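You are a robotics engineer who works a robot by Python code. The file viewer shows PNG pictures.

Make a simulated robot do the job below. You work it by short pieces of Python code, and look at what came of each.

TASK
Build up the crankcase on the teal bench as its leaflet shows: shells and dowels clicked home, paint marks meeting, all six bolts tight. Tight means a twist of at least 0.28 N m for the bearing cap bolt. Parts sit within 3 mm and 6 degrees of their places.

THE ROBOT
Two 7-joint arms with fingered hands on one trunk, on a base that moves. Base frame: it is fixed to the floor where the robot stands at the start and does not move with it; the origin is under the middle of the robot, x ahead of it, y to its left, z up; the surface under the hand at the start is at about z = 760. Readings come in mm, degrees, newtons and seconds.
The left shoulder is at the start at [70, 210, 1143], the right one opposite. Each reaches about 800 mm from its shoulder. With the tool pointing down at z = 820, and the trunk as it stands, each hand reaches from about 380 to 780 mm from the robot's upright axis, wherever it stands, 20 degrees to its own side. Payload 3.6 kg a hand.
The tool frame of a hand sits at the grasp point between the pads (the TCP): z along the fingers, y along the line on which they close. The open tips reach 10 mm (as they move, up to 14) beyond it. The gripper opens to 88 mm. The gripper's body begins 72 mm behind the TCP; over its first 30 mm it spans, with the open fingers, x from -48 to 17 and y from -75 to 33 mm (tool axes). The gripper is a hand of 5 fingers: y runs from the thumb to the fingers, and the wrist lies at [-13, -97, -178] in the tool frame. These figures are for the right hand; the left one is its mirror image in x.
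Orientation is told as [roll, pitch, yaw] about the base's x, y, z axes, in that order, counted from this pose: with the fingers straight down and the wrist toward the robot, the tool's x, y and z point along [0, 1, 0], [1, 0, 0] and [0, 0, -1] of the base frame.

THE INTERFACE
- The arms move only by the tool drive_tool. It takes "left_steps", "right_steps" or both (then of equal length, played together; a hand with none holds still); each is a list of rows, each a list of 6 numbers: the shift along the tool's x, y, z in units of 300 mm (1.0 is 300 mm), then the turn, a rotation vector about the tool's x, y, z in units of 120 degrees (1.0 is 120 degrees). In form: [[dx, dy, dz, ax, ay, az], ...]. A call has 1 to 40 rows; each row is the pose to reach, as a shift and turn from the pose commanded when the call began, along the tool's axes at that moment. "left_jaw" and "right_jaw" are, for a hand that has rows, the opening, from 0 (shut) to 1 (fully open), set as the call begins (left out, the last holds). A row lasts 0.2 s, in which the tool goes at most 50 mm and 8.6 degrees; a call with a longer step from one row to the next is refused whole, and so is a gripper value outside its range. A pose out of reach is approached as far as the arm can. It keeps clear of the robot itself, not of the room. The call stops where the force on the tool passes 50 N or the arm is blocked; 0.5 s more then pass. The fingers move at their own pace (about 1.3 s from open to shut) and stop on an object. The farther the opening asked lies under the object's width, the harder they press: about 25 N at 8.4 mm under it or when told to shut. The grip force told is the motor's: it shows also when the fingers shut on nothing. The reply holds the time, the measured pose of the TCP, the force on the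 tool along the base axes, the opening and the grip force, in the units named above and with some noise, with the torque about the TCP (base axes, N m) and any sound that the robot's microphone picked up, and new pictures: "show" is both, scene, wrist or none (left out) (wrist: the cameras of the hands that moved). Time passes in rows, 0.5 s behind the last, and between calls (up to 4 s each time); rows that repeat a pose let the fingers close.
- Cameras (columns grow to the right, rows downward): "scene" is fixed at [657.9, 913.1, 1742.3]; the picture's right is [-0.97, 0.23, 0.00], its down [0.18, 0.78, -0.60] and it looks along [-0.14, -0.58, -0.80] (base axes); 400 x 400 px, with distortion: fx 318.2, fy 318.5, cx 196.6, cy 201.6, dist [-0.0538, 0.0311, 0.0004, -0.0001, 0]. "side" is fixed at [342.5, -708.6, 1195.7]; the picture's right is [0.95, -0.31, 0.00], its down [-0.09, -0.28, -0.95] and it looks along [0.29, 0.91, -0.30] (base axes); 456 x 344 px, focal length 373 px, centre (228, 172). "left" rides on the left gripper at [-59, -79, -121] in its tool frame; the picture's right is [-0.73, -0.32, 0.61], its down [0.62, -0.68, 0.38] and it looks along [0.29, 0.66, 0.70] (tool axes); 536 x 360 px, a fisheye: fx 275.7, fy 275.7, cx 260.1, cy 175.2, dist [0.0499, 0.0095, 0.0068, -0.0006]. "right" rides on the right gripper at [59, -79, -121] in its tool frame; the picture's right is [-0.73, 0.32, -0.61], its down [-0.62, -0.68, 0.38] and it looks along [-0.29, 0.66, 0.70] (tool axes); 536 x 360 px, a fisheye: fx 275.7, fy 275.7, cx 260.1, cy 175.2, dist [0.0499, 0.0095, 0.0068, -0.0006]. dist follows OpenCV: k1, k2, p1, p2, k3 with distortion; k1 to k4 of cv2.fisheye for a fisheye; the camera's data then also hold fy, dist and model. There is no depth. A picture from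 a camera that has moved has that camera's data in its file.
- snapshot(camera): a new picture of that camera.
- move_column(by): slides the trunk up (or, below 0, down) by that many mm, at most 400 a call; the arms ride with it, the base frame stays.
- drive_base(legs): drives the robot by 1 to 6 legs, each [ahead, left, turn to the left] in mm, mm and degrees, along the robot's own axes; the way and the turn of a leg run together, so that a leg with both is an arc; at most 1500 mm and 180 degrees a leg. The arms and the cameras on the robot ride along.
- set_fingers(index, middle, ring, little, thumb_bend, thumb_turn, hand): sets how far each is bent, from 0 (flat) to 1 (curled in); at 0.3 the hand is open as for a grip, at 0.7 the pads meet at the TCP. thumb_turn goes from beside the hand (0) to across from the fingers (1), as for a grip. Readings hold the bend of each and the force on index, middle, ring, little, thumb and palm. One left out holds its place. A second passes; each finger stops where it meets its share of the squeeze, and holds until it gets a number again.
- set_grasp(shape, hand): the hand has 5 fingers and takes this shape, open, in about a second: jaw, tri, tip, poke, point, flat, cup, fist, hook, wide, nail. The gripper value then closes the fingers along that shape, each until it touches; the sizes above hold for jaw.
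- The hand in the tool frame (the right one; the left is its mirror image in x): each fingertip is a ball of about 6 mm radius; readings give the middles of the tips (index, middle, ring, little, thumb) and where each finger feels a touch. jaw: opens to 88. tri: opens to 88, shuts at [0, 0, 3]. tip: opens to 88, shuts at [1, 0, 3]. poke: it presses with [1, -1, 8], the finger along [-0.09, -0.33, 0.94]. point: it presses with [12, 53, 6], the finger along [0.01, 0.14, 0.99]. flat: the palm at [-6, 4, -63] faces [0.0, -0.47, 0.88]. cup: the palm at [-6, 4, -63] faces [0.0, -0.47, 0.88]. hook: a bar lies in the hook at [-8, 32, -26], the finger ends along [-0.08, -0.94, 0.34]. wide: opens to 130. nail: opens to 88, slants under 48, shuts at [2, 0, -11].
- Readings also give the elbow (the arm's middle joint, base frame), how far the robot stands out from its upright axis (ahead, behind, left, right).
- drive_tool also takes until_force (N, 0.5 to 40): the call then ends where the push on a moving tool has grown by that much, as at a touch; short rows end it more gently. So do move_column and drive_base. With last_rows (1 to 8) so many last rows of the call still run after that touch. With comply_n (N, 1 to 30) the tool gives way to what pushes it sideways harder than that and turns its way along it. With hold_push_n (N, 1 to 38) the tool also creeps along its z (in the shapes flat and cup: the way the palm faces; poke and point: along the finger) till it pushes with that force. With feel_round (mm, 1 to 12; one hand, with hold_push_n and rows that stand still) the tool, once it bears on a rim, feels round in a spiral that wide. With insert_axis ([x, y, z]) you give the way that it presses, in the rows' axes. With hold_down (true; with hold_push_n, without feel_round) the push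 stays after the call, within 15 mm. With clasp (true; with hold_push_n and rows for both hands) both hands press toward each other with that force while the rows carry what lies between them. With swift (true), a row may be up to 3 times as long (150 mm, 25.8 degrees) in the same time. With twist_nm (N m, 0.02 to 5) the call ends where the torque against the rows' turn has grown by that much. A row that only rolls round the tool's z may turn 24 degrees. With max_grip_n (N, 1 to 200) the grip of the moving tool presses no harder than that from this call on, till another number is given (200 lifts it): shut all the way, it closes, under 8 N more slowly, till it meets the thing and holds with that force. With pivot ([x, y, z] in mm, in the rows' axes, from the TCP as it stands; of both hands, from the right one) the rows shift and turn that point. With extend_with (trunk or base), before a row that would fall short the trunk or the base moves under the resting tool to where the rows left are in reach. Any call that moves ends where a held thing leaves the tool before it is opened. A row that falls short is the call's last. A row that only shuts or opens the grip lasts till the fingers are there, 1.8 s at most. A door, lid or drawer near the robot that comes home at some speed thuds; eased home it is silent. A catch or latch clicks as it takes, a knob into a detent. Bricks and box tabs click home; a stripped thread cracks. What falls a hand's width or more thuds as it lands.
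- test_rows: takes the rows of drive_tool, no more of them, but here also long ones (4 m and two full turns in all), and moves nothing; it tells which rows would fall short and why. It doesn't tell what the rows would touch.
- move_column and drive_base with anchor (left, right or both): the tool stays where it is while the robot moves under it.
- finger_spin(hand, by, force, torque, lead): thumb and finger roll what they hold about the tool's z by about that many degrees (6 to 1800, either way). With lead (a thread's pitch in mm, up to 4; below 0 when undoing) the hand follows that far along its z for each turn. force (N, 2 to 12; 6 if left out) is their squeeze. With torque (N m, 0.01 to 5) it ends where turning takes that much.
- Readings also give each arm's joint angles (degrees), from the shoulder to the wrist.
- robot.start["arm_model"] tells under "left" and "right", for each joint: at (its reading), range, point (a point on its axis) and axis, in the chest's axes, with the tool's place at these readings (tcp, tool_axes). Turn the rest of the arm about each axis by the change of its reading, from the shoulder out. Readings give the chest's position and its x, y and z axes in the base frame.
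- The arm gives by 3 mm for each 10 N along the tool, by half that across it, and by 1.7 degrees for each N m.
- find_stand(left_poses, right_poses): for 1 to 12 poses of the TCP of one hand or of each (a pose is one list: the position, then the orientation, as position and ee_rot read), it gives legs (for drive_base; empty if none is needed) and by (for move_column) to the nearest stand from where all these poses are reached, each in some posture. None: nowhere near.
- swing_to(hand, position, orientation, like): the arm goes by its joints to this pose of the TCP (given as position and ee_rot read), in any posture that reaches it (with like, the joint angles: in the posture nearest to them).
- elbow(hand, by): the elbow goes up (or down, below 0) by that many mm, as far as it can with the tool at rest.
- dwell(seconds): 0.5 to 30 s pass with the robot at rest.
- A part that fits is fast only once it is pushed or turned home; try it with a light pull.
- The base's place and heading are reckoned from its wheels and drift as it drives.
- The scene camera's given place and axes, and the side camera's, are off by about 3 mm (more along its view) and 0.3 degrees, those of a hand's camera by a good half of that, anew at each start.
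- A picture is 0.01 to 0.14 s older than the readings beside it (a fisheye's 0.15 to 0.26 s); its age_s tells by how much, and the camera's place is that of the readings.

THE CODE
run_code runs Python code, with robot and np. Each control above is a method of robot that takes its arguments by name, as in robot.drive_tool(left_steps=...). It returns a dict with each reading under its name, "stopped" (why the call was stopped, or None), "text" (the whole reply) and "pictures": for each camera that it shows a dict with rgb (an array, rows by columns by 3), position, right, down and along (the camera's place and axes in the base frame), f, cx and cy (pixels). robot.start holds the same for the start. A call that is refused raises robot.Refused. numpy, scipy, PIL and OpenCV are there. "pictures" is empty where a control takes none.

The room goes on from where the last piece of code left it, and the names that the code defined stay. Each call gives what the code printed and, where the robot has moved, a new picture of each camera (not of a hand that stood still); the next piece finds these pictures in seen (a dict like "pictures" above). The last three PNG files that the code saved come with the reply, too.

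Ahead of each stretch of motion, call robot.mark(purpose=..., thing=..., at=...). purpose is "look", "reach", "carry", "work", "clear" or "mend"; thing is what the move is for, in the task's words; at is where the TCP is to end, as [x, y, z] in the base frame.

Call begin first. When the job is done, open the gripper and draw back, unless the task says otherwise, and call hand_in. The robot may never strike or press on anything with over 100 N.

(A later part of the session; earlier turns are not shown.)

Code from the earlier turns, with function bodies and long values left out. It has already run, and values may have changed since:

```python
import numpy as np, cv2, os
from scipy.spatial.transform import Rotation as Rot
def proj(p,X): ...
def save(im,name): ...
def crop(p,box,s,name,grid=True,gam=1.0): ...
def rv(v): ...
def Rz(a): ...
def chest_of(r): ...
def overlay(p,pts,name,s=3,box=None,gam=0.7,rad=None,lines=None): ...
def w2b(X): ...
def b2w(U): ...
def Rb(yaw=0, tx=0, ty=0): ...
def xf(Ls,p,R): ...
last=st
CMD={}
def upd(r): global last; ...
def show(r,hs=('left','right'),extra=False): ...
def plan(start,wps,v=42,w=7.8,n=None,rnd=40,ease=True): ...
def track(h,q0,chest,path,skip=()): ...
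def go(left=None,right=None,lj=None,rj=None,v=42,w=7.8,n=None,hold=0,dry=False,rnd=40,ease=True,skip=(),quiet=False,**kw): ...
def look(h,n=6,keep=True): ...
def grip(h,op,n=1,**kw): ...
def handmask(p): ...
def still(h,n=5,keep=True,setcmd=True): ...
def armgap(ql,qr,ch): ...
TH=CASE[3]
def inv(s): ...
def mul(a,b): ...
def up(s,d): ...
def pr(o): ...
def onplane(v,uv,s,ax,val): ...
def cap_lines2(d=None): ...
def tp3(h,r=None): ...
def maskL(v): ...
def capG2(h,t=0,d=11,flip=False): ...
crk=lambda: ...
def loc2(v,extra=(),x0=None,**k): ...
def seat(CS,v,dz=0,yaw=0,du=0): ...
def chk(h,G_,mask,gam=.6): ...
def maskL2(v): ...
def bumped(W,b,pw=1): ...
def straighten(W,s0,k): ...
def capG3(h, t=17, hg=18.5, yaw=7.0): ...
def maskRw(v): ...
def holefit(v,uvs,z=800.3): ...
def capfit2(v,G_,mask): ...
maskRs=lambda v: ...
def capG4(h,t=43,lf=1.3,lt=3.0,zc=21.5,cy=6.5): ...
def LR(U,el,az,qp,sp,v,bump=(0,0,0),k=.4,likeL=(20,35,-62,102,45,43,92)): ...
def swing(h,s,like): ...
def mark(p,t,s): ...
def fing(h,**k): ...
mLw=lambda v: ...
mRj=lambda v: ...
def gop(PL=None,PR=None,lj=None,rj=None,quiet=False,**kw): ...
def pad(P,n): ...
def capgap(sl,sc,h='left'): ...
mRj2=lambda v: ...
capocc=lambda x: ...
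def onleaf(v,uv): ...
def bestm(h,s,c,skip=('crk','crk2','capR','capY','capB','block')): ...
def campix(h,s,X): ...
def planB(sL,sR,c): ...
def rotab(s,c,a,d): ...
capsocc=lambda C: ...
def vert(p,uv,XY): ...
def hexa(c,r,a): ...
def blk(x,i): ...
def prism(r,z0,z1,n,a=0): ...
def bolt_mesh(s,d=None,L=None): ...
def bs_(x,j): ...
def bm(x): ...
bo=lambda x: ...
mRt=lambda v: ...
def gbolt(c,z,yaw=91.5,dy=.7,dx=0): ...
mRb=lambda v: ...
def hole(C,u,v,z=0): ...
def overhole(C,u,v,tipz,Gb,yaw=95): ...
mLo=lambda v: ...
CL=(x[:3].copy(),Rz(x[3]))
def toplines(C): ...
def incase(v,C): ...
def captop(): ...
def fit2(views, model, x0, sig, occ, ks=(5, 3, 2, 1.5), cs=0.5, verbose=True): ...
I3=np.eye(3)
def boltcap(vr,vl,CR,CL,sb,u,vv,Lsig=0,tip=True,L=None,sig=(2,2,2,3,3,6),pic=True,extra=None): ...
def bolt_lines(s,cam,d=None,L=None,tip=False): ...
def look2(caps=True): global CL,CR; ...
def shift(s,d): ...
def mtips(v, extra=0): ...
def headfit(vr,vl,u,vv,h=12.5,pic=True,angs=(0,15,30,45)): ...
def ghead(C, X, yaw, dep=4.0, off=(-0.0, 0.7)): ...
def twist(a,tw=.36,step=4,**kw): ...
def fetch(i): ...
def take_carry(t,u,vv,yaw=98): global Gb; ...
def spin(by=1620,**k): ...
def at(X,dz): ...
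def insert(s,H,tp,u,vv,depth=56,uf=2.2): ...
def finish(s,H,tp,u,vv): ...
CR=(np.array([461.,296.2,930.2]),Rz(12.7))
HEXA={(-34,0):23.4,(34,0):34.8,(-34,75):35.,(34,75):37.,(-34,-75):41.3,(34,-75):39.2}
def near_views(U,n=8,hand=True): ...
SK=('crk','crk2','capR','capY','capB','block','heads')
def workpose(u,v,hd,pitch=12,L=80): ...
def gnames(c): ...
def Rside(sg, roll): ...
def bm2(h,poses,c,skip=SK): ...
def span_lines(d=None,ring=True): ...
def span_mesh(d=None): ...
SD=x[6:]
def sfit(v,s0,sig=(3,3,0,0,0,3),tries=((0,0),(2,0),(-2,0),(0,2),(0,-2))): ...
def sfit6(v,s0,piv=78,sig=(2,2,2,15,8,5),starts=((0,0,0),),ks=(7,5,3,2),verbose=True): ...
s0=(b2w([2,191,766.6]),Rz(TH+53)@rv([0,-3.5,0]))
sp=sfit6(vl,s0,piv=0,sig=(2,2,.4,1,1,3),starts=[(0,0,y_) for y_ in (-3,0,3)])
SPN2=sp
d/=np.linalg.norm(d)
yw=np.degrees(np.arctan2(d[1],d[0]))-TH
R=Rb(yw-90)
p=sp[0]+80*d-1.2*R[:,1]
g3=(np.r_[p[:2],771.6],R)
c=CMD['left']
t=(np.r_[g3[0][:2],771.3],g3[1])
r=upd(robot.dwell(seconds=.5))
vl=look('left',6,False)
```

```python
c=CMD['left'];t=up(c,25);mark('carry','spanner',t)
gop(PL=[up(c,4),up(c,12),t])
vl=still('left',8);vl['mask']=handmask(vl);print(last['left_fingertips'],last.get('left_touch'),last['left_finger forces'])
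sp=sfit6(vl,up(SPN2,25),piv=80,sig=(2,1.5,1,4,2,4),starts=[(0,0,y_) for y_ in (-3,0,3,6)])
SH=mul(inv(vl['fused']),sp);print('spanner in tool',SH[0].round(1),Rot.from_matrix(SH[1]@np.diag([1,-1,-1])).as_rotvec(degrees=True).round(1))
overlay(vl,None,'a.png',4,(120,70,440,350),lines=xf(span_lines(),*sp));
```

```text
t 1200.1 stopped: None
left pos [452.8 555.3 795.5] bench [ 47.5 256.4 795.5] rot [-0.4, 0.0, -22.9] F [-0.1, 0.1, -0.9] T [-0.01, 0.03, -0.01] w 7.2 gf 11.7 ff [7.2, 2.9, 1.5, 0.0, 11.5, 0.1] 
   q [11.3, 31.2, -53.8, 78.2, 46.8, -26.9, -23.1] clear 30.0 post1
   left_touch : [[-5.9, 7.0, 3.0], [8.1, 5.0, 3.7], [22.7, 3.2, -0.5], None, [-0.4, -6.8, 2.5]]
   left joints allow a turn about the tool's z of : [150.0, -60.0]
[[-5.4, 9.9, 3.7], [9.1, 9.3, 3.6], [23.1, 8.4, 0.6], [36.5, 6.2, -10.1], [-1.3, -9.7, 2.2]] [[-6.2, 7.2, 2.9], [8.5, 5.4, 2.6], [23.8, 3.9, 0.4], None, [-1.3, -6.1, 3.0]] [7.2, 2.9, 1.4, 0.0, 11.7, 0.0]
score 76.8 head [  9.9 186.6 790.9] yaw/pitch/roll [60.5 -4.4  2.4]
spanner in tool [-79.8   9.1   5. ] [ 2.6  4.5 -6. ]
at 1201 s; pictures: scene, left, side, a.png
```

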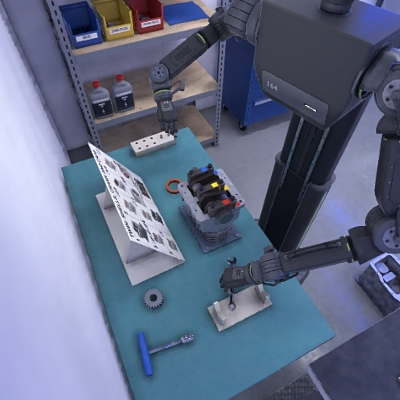

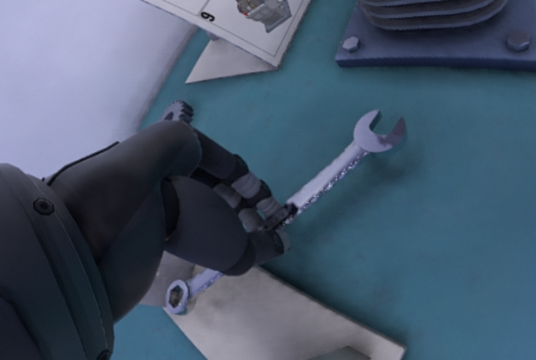

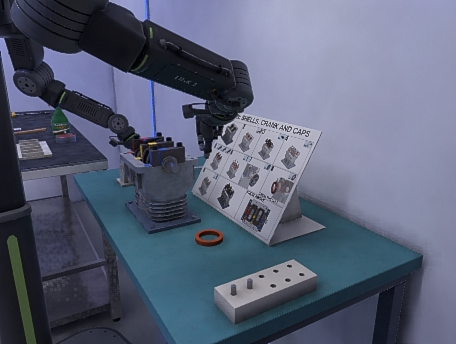

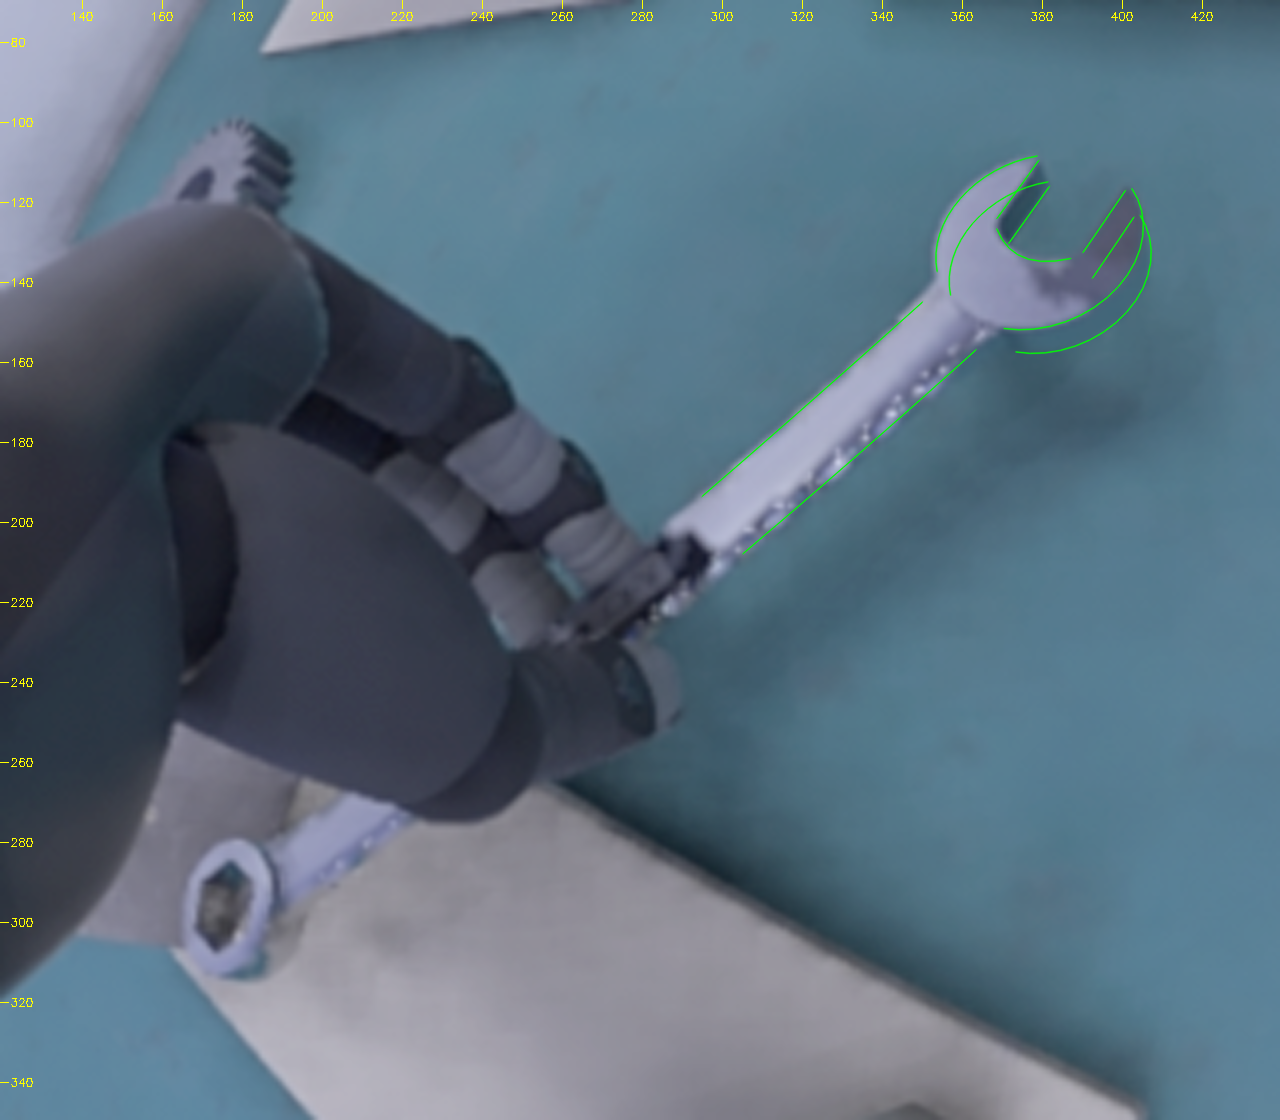

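```python
SPH=(Rz(SD[2])@np.array([-4.9,0,-2.95]),Rz(SD[2]))
def hpose(u,v,psi,back=0,pitch=12,z=47.6,lat=0):
    R=Rz(psi)@rv([0,-pitch,0]);return (np.array([u,v,z])+back*R[:,0]+lat*R[:,1],R)
def htool(hp,C=None): return mul(mul(mul(CL if C is None else C,hp),inv(SPH)),inv(SH))
print(HEXA,CL,CR)
ch=chest_of(last);q=np.array(last['left_joint angles'])
pre=htool(hpose(34,75,37,20,8));print(w2b(pre[0]))
W=[(b2w([60,250,930]),Rb(-45)),(up(pre,22)[0]+Rz(TH)@[10,25,0],pre[1]),pre]
go(left=W,dry=True,skip=SK)
path=plan(CMD['left'],W,42,7.8,None,40,True)
seq=[(34,75),(-34,75),(34,0),(-34,0),(34,-75),(-34,-75)]
cur=pre
for u,v in seq:
    h=HEXA[(u,v)];pt=8 if u>0 else 12
    P=[htool(hpose(u,v,h,20,pt)),htool(hpose(u,v,h,0,pt))]+[htool(hpose(u,v,a,0,pt)) for a in np.linspace(h,-8,6)[1:]]+[htool(hpose(u,v,-5,20,pt))]
    path+=plan(cur,[up(cur,10),up(P[0],10)]+P,20,7,None,0,False);cur=P[-1]
    print((u,v),track('left',q,ch,path,SK))
```

```text
{(-34, 0): 23.4, (34, 0): 34.8, (-34, 75): 35.0, (34, 75): 37.0, (-34, -75): 41.3, (34, -75): 39.2} (array([462.17711133, 299.5015708 , 928.81777831]), array([[ 0.97610562, -0.2172966 ,  0.        ],
       [ 0.2172966 ,  0.97610562,  0.        ],
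       [ 0.        ,  0.        ,  1.        ]])) (array([460.8495048 , 296.74338366, 928.89589333]), array([[ 0.97568305, -0.21918617,  0.        ],
       [ 0.21918617,  0.97568305,  0.        ],
       [ 0.        ,  0.        ,  1.        ]]))
[127.98512685 126.49736699 992.20094944]
left 9 {'worst': (33, 'post1', 0), 'jm': 19, 'err': np.float64(0.2), 'q': array([ 37.,  23., -61.,  94.,  61., -61., -37.])}
every row is in reach
left fingertips at the last pose, as now bent (base frame): [[559.0, 434.0, 989.0], [571.0, 441.0, 991.0], [582.0, 449.0, 995.0], [592.0, 457.0, 1005.0], [553.0, 453.0, 991.0]]
(34, 75) {'worst': (33, 'post1', 0), 'jm': 6, 'err': np.float64(0.2), 'q': array([ 50.,   4., -71.,  68.,  83., -75., -80.])}
(-34, 75) {'worst': (33, 'post1', 0), 'jm': 6, 'err': np.float64(0.3), 'q': array([ 45.,  15., -74.,  93.,  76., -70., -67.])}
(34, 0) {'worst': (33, 'post1', 0), 'jm': 6, 'err': np.float64(0.3), 'q': array([ 51.,  -7., -73.,  58.,  81., -72., -77.])}
(-34, 0) {'worst': (33, 'post1', 0), 'jm': 6, 'err': np.float64(0.5), 'q': array([ 47.,   4., -79.,  86.,  73., -67., -62.])}
(34, -75) {'worst': (33, 'post1', 0), 'jm': 1, 'err': np.float64(0.5), 'q': array([ 53., -22., -76.,  41.,  83., -68., -80.])}
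(-34, -75) {'worst': (33, 'post1', 0), 'jm': 1, 'err': np.float64(0.5), 'q': array([ 48.,  -9., -83.,  74.,  73., -63., -59.])}
at 1201 s; pictures: scene, side
```

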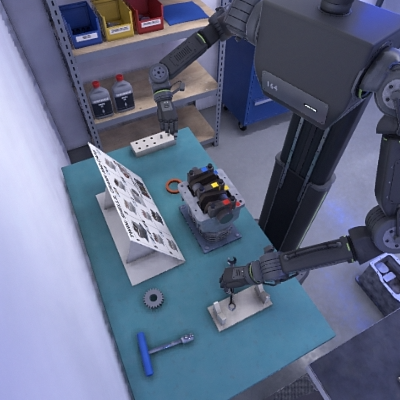

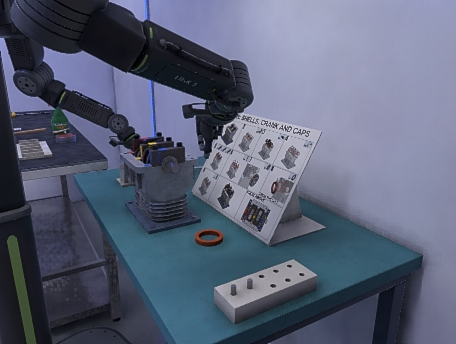

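```python
qr=np.array(last['right_joint angles'])
pre=htool(hpose(34,75,97,20,8));print(w2b(pre[0]))
W=[(b2w([50,250,940]),Rb(-25)),(up(pre,20)[0]+Rz(TH)@[0,28,0],pre[1]),pre]
path=plan(CMD['left'],W,42,7.8,None,40,True);print(track('left',q,ch,path,SK))
cur=pre;qq=track('left',q,ch,path,SK)['q']
for u,v in seq:
    h=HEXA[(u,v)]+60;pt=8 if v>50 else 12
    P=[htool(hpose(u,v,h,20,pt)),htool(hpose(u,v,h,0,pt))]+[htool(hpose(u,v,a,0,pt)) for a in np.linspace(h,52,6)[1:]]+[htool(hpose(u,v,55,20,pt))]
    pp=plan(cur,[up(cur,10),up(P[0],10)]+P,20,7,None,0,False);cur=P[-1]
    t=track('left',qq,ch,pp,SK);qq=t['q'];print((u,v),t,round(armgap(qq,qr,ch)))
```

```text
[ 41.17616805 183.11318533 992.20094944]
{'worst': (32, 'post1', 0), 'jm': 6, 'err': np.float64(0.3), 'q': array([  0.,  24., -43., 125.,   2., -74.,  21.])}
(34, 75) {'worst': (63, 'self', 1), 'jm': 6, 'err': np.float64(0.4), 'q': array([ 24.,  25., -51., 105.,  44., -64., -19.])} 344
(-34, 75) {'worst': (31, 'self', 7), 'jm': 8, 'err': np.float64(0.0), 'q': array([ 18.,  34., -55., 119.,  39., -62., -11.])} 332
(34, 0) {'worst': (40, 'self', 5), 'jm': 0, 'err': np.float64(0.4), 'q': array([ 18.,   9., -49., 105.,  26., -73., -19.])} 264
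(-34, 0) {'worst': (29, 'self', 6), 'jm': 0, 'err': np.float64(0.4), 'q': array([ 14.,  18., -56., 118.,  22., -73., -10.])} 256
(34, -75) {'worst': (22, 'self', 6), 'jm': 0, 'err': np.float64(1.1), 'q': array([ 20.,   0., -56.,  98.,  19., -72., -12.])} 194
(-34, -75) {'worst': (-15, 'self', 7), 'jm': 0, 'err': np.float64(0.4), 'q': array([ 13.,   6., -61., 111.,  13., -75.,  -7.])} 182
at 1201 s; pictures: none, as the robot has not moved
```

```python
pre=htool(hpose(34,75,37,22,8,z=49))
W=[(b2w([52,254,880]),Rb(-40)),(b2w([95,205,1005]),Rb(-62)),pre]
mark('carry','spanner',pre)
go(left=W,v=36,w=6,rnd=50)
vl=still('left',8);vr=still('right',8)
print(last['left_fingertips'],last.get('left_touch'),last['left_finger forces'])
crop(vl,(0,0,536,360),2,'a.png',gam=.7);crop(vr,(100,0,400,200),4,'b.png',gam=.7);
```

```text
t 1203.0 stopped: None
left pos [559.1 447.1 995.5] bench [128.1 127.9 995.5] rot [3.2, -0.2, -60.5] F [0.3, -0.1, -0.9] T [0.0, 0.01, -0.02] w 6.2 gf 12.1 ff [6.5, 2.9, 1.8, 0.0, 11.1, 0.1] 
   q [36.8, 22.8, -60.9, 95.3, 60.9, -62.0, -36.4] clear 92.0 heads
   left_touch : [[-5.9, 7.2, 2.9], [8.2, 4.8, 2.9], [23.2, 4.7, 0.0], None, [-0.7, -6.0, 2.8]]
   left joints allow a turn about the tool's z of : [140.0, -90.0]
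[[-4.9, 10.8, 3.4], [9.0, 9.7, 3.0], [23.1, 8.4, 0.6], [36.5, 6.2, -10.1], [0.5, -9.7, 3.2]] [[-6.3, 6.4, 2.5], [8.0, 5.7, 3.2], [22.5, 4.5, 0.0], None, [-0.6, -6.1, 3.0]] [6.5, 2.9, 1.7, 0.0, 11.0, 0.0]
at 1203 s; pictures: scene, left, side, a.png, b.png
```

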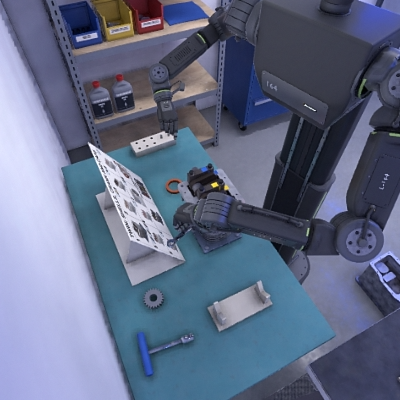

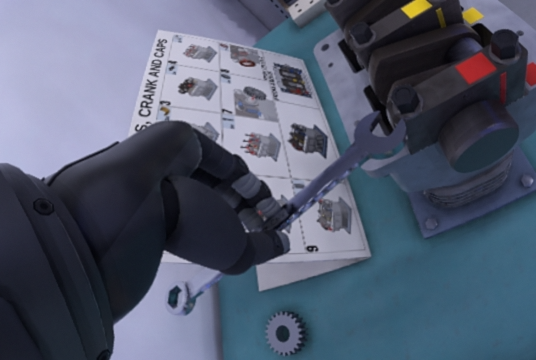

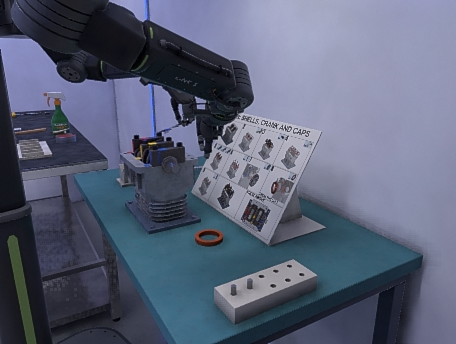

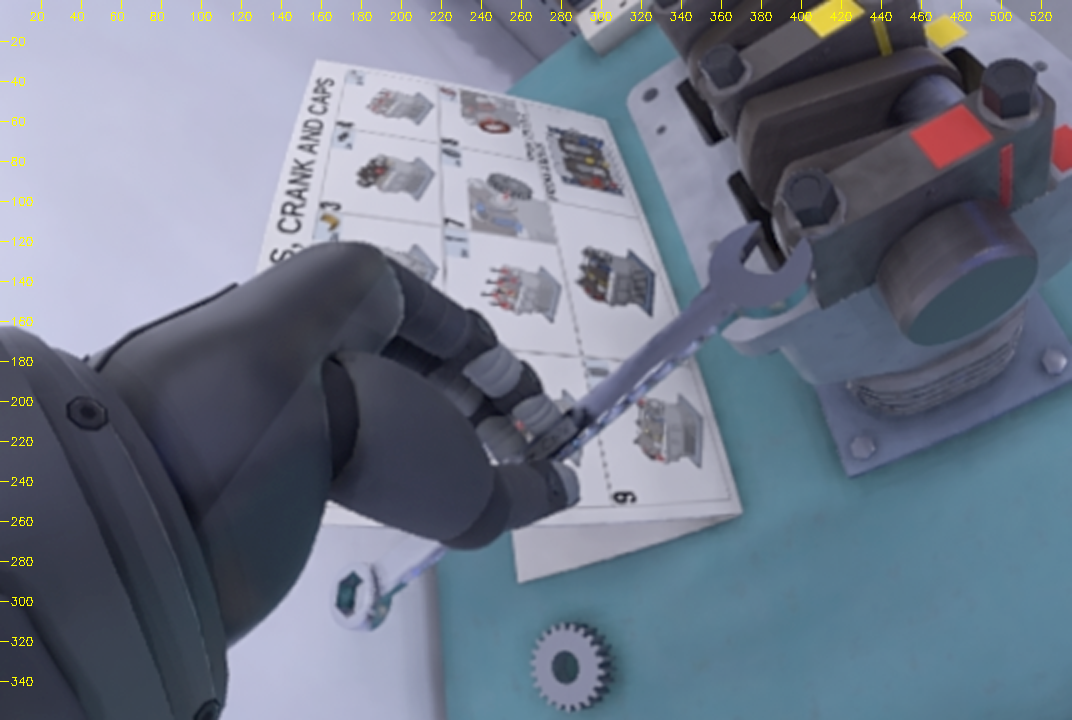

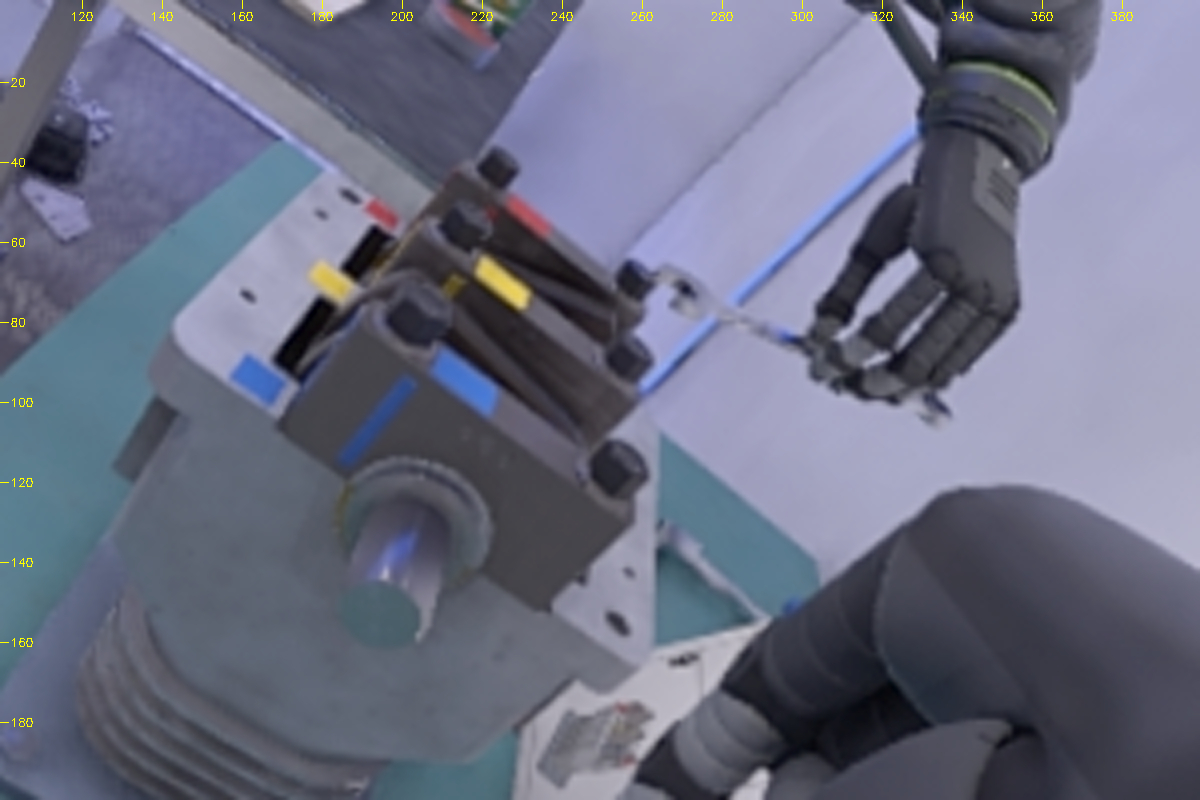

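```python
def spocc(s): return span_mesh()@s[1].T+s[0]
def cases(vl,vr,doR=True):
    global CL,CR
    vl['mask']=handmask(vl);sw=mul(vl['fused'],SH)
    a,b=proj(vl,np.array([sw[0],sw[0]+160*sw[1][:,0]]));m=vl['mask'].copy();m2=m.copy()
    cv2.line(m2,tuple(a.round().astype(int)),tuple(b.round().astype(int)),1,26);cv2.circle(m2,tuple(a.round().astype(int)),32,1,-1)
    vl['mask']=m2;x=loc2(vl,[capsocc(CL)],x0=np.r_[CL[0],TH],ks=(6,4,3,2,1.5),verbose=False);CL=(x[:3].copy(),Rz(x[3]));vl['mask']=m;print('CL',x.round(2))
    if doR:
        mRb(vr);x=loc2(vr,[capsocc(CR)],x0=np.r_[CR[0],TH],ks=(4,3,2,1.5),verbose=False);CR=(x[:3].copy(),Rz(x[3]));print('CR',x.round(2))
    else: mRb(vr)
HPOS={k:np.array([k[0],k[1],51.4]) for k in HEXA}
def spfit(vl,vr,u,v,h=None,hs=4,pic=True,ssig=(1.5,1.5,1,2,1.5,2.5),ks=(5,3,2,1.5),s0=None):
    a,b=incase(vl,CL),incase(vr,CR);P=(np.array([80,0,-3.]),I3)
    s0=mul(inv(CL),mul(vl['fused'],SH)) if s0 is None else s0;sP=mul(s0,P)
    f=lambda x:mul(mul(sP,(x[:3],rv([0,0,x[5]])@rv([0,x[4],0])@rv([x[3],0,0]))),inv(P))
    h=HEXA[(u,v)] if h is None else h
    g=lambda x:(HPOS[(u,v)]+x[6:9],Rz(h+x[9]))
    c0=(np.array([0,v,.7]),I3)
    def m(x,p):
        sl=span_lines()
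        if p['cam']=='right': sl=[l for i,l in enumerate(sl) if i not in (2,3,6,7)]
        return xf(sl,*f(x))+bolt_lines(g(x),p['position'],L=0)+xf(captop(),c0[0]+x[6:9],I3)
    oc=lambda x:np.concatenate([spocc(f(x)),bolt_mesh(g(x),L=0)])
    x,vs=fit2([a,b],m,np.zeros(10),list(ssig)+[.6,.6,.4,hs],oc,ks=ks,verbose=False)
    s=f(x);hb=g(x);H=mul(s,SPH);psi=np.degrees(np.arctan2(H[1][1,0],H[1][0,0]));d=(H[0]-(hb[0]-[0,0,3.8]))
    pt=np.degrees(np.arcsin(H[1][2,0]));bk=d[:2]@Rz(psi)[:2,0]/np.cos(np.radians(pt))
    print('bolt',hb[0].round(2),'hex',round(h+x[9],1),'| slot',round(psi,1),'pitch',round(pt,1),'roll',round(np.degrees(np.arcsin(H[1][2,1])),1),'back',round(bk,2),'lat',round(d@Rz(psi)[:,1],2),'dz',round(d[2]-bk*np.sin(np.radians(pt)),2),'inhand',x[:6].round(1))
    if pic:
        ims=[]
        for p,r_ in zip(vs,(55,30)):
            uv=proj(p,np.array([(H[0]+hb[0])/2]))[0].round().astype(int);x0,y0=max(0,uv[0]-r_),max(0,uv[1]-r_);bx=(x0,y0,x0+2*r_,y0+2*r_)
            im=overlay(p,None,None,330/r_,bx,gam=.55,lines=m(x,p));i2=crop(p,bx,330/r_,None,gam=.55)
            ims.append(np.vstack([np.pad(k,((0,660-k.shape[0]),(0,660-k.shape[1]),(0,0))) for k in (im,i2)]))
        save(np.hstack(ims),'a.png')
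    return s,hb,h+x[9],vs
cases(vl,vr)
s,hb,hx,vs=spfit(vl,vr,34,75)
```

```text
CL [462.15 298.43 929.67  12.47]
CR [460.56 297.58 928.39  12.85]
bolt [33.99 74.91 51.67] hex 37.3 | slot 37.9 pitch 8.3 roll -1.7 back 22.94 lat 0.37 dz -0.7 inhand [ 0.3  0.7 -1.  -1.4 -0.6  0.7]
at 1203 s; pictures: a.png
```

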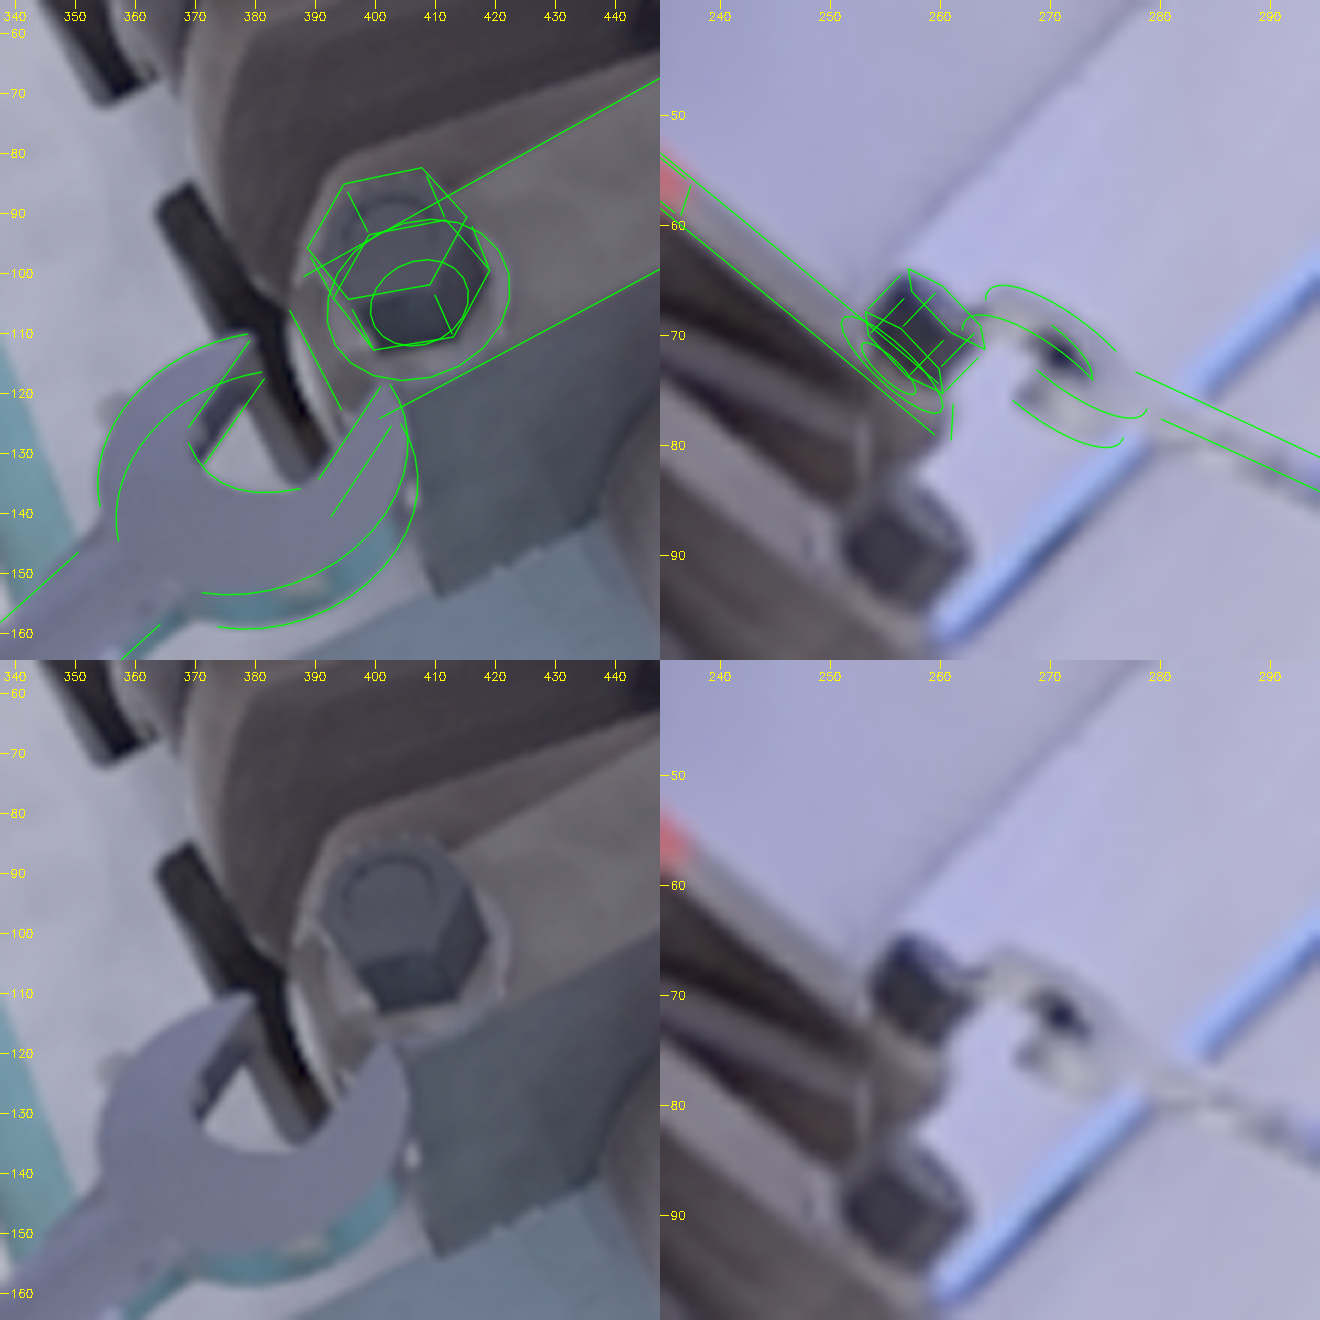

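```python
def retool(s,hb,psi,back=0,pitch=8,dz=0,lat=0,tool=None):
    hp=hpose(hb[0][0],hb[0][1],psi,back,pitch,hb[0][2]-3.8+dz,lat)
    return mul(mul(mul(mul(mul(CL,hp),inv(SPH)),inv(s)),inv(CL)),tool)
tool0=CMD['left']
P=[retool(s,hb,hx,b,8,tool=tool0) for b in (19,15.5,12,8.5,5,2,0)]
mark('work','bearing cap bolt',P[-1])
r=gop(PL=P,until_force=2.5)
vl=still('left',8);vr=still('right',8);cases(vl,vr,False)
print(last['left_mean force'],last['left_finger forces'])
SH=mul(inv(tool0),mul(CL,s))
s2,hb2,hx2,vs=spfit(vl,vr,34,75)
```

```text
t 1206.1 stopped: None
left pos [546.2 429.2 990.4] bench [111.7 113.2 990.4] rot [2.5, 1.2, -60.8] F [1.7, 1.0, -0.8] T [-0.01, 0.0, 0.03] w 5.9 gf 11.9 ff [6.8, 2.6, 1.6, 0.0, 11.0, 0.1] 
   q [35.8, 22.0, -62.7, 97.7, 57.7, -63.4, -32.6] clear 74.0 heads
   left_touch : [[-4.8, 6.9, 3.0], [8.7, 5.2, 2.7], [23.2, 4.0, -0.2], None, [0.0, -7.2, 2.5]]
   left joints allow a turn about the tool's z of : [130.0, -90.0]
CL [462.31 298.68 929.51  12.52]
[1.1, 0.52, -0.86] [7.0, 2.6, 1.6, 0.0, 10.8, 0.0]
bolt [33.86 74.92 51.6 ] hex 36.4 | slot 37.0 pitch 8.2 roll -1.2 back 0.52 lat 0.47 dz -1.51 inhand [ 0.  -0.3 -0.5 -1.1 -0.5 -0.2]
at 1207 s; pictures: scene, left, side, a.png
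```

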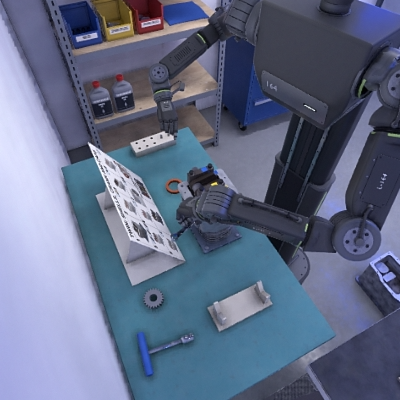

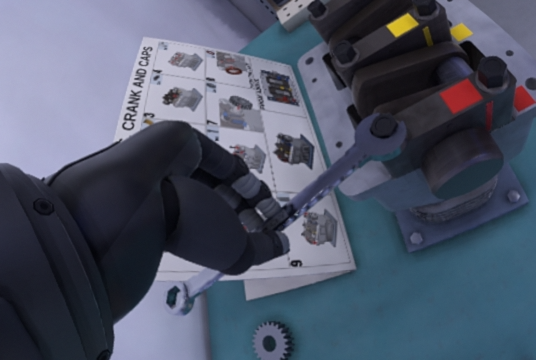

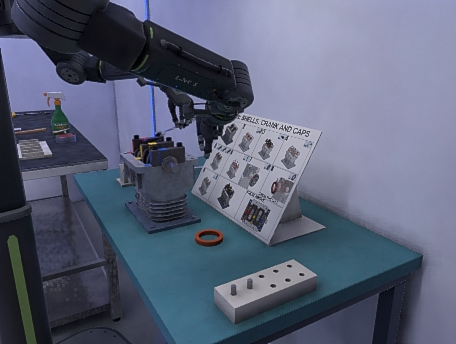

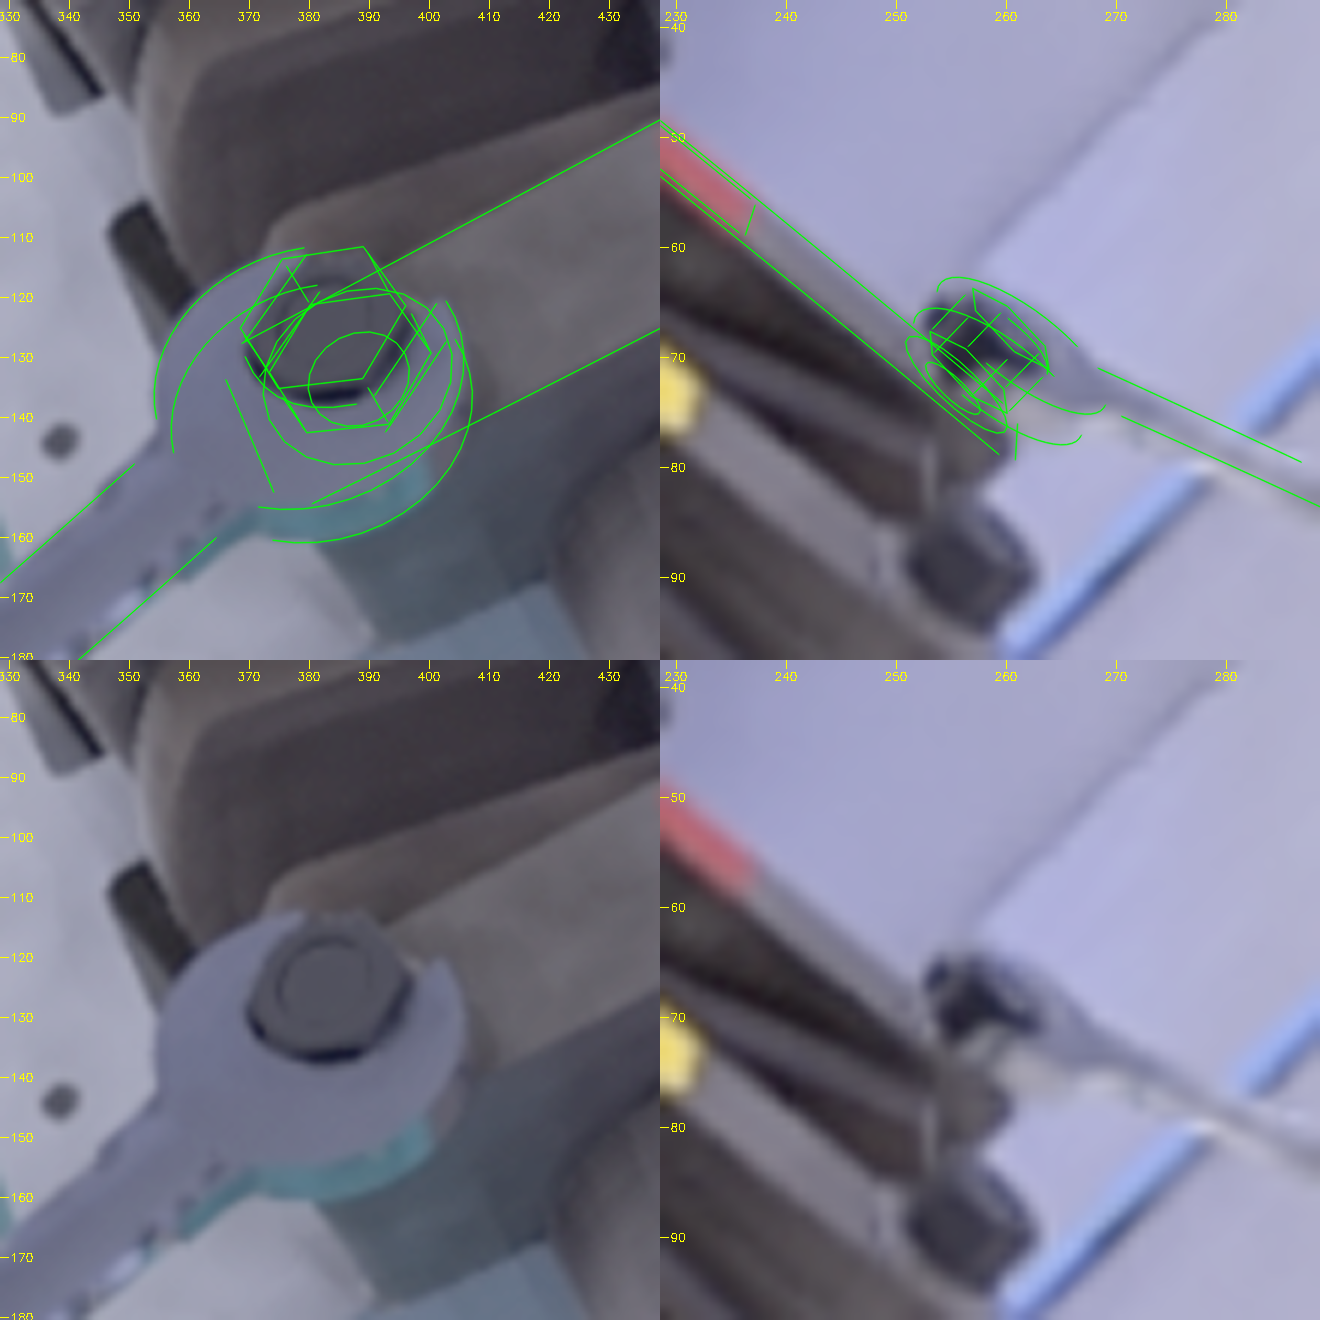

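```python
def btorque(B):
    F=np.array(last.get('left_mean force',last['left_force']));T=np.array(last['left_torque']);r=(CMD['left'][0]-B)/1000
    t=T[2]+np.cross(r,F)[2];rad=F[:2]@r[:2]/np.linalg.norm(r[:2])
    print('torque',round(t,3),'(lever part',round(np.cross(r,F)[2],3),'Tz',T[2],') radial',round(rad,2),'Fz',F[2],'ff',last['left_finger forces'],last.get('sound'));return t
def sweep(B,a,F=4,step=3,hold=0):
    c=CMD['left'];n=int(np.ceil(abs(a)/step));P=[(B+Rz(-a*(i+1)/n)@(c[0]-B),Rz(-a*(i+1)/n)@c[1]) for i in range(n)]
    y0=last['left_ee_rot'][2];r=gop(PL=P+[P[-1]]*hold,quiet=True,until_force=F)
    print('turned',round(y0-r['left_ee_rot'][2],1),r['stopped'],'F',r['left_force'],'T',r['left_torque'],[ (k,r[k]) for k in r if 'sound' in k or 'hear' in k]);return r
B=CL[0]+CL[1]@hb2[0]
mark('work','bearing cap bolt',B+Rz(-30)@(CMD['left'][0]-B))
sweep(B,30,4)
vl=still('left',8,setcmd=False);vr=still('right',8);btorque(B);print(last['left_touch'])
cases(vl,vr,False)
s3,hb3,hx3,vs=spfit(vl,vr,34,75,h=17,hs=8,ssig=(1.5,2.5,1,4,1.5,4))
```

```text
turned 27.0 stopped in row 10 (left hand): the force on the tool changed by as much as was asked; the commanded pose now lies on the row's line, as far along as the tool got F [-0.3, 1.0, -1.4] T [0.0, -0.03, -0.01] []
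torque 0.028 (lever part 0.028 Tz 0.0 ) radial 0.08 Fz -0.93 ff [7.3, 2.6, 0.9, 0.1, 11.3, 0.1] None
[[-6.2, 5.6, 3.5], [9.9, 4.4, 3.3], [22.2, 3.5, 0.3], None, [-0.4, -6.3, 2.8]]
CL [461.8  297.3  929.12  12.45]
bolt [33.94 74.97 51.47] hex 11.4 | slot 10.7 pitch 8.6 roll -0.4 back 0.6 lat 0.61 dz -1.62 inhand [-0.4 -0.5  0.2 -0.2 -0.7  0.4]
at 1210 s; pictures: scene, left, side, a.png
```

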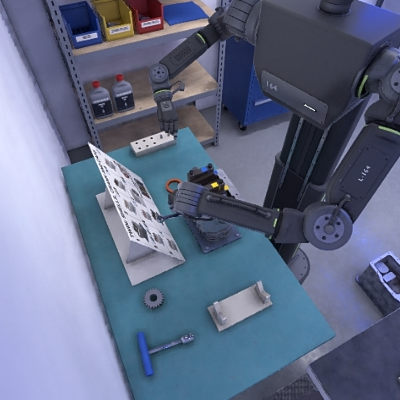

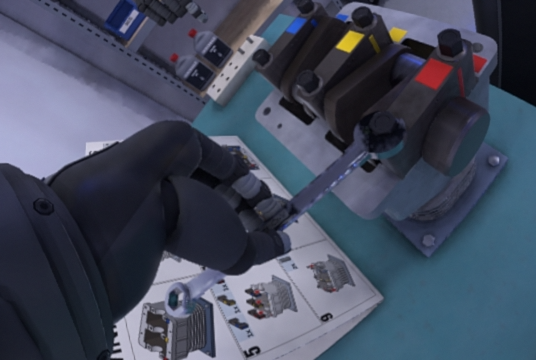

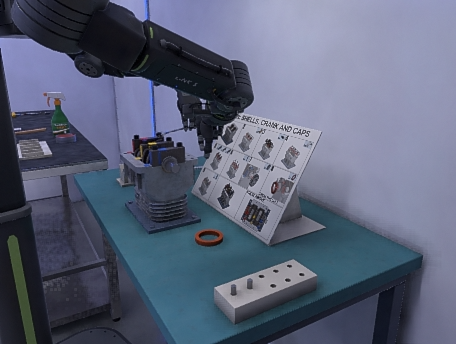

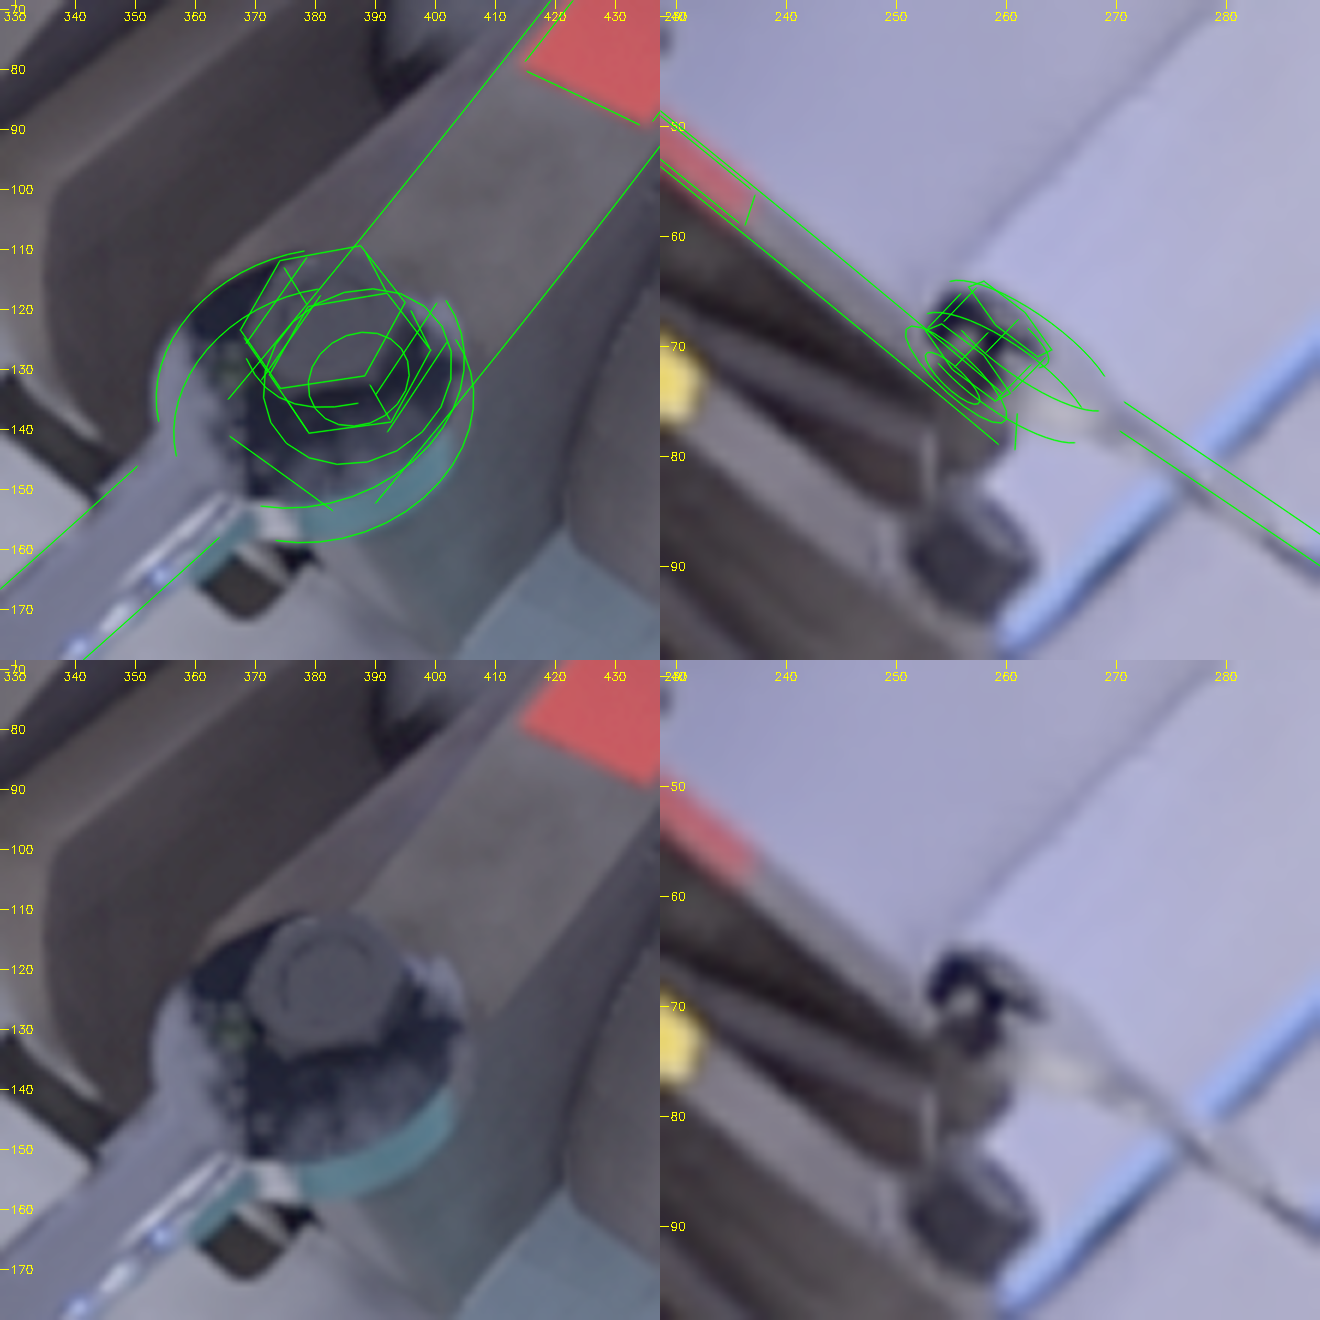

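```python
mark('work','bearing cap bolt',B+Rz(-8)@(CMD['left'][0]-B))
sweep(B,8,7.5,hold=3);btorque(B)
vl=still('left',8,setcmd=False);vr=still('right',8);btorque(B);print(last['left_touch'])
cases(vl,vr,False)
s3,hb3,hx3,vs=spfit(vl,vr,34,75,h=8,hs=8,ssig=(1.5,2.5,1,4,1.5,4))
```

```text
turned 7.8 None F [-1.1, 5.4, -1.5] T [0.04, 0.01, 0.04] []
torque 0.469 (lever part 0.429 Tz 0.04 ) radial -0.29 Fz -0.73 ff [6.1, 1.3, 0.1, 0.1, 12.9, 0.1] None
torque 0.494 (lever part 0.434 Tz 0.06 ) radial -0.4 Fz -1.36 ff [6.1, 1.4, 0.2, 0.0, 12.8, 0.0] None
[[-6.0, 5.9, 2.3], [7.7, 2.9, 3.3], None, None, [-0.6, -8.5, 3.1]]
CL [461.45 297.13 930.45  12.45]
bolt [33.9  74.95 51.59] hex -2.0 | slot 4.7 pitch 8.2 roll -0.8 back 0.43 lat 0.75 dz -1.67 inhand [-0.4  0.1 -0.5 -0.6 -0.2  2.2]
at 1212 s; pictures: scene, left, side, a.png
```

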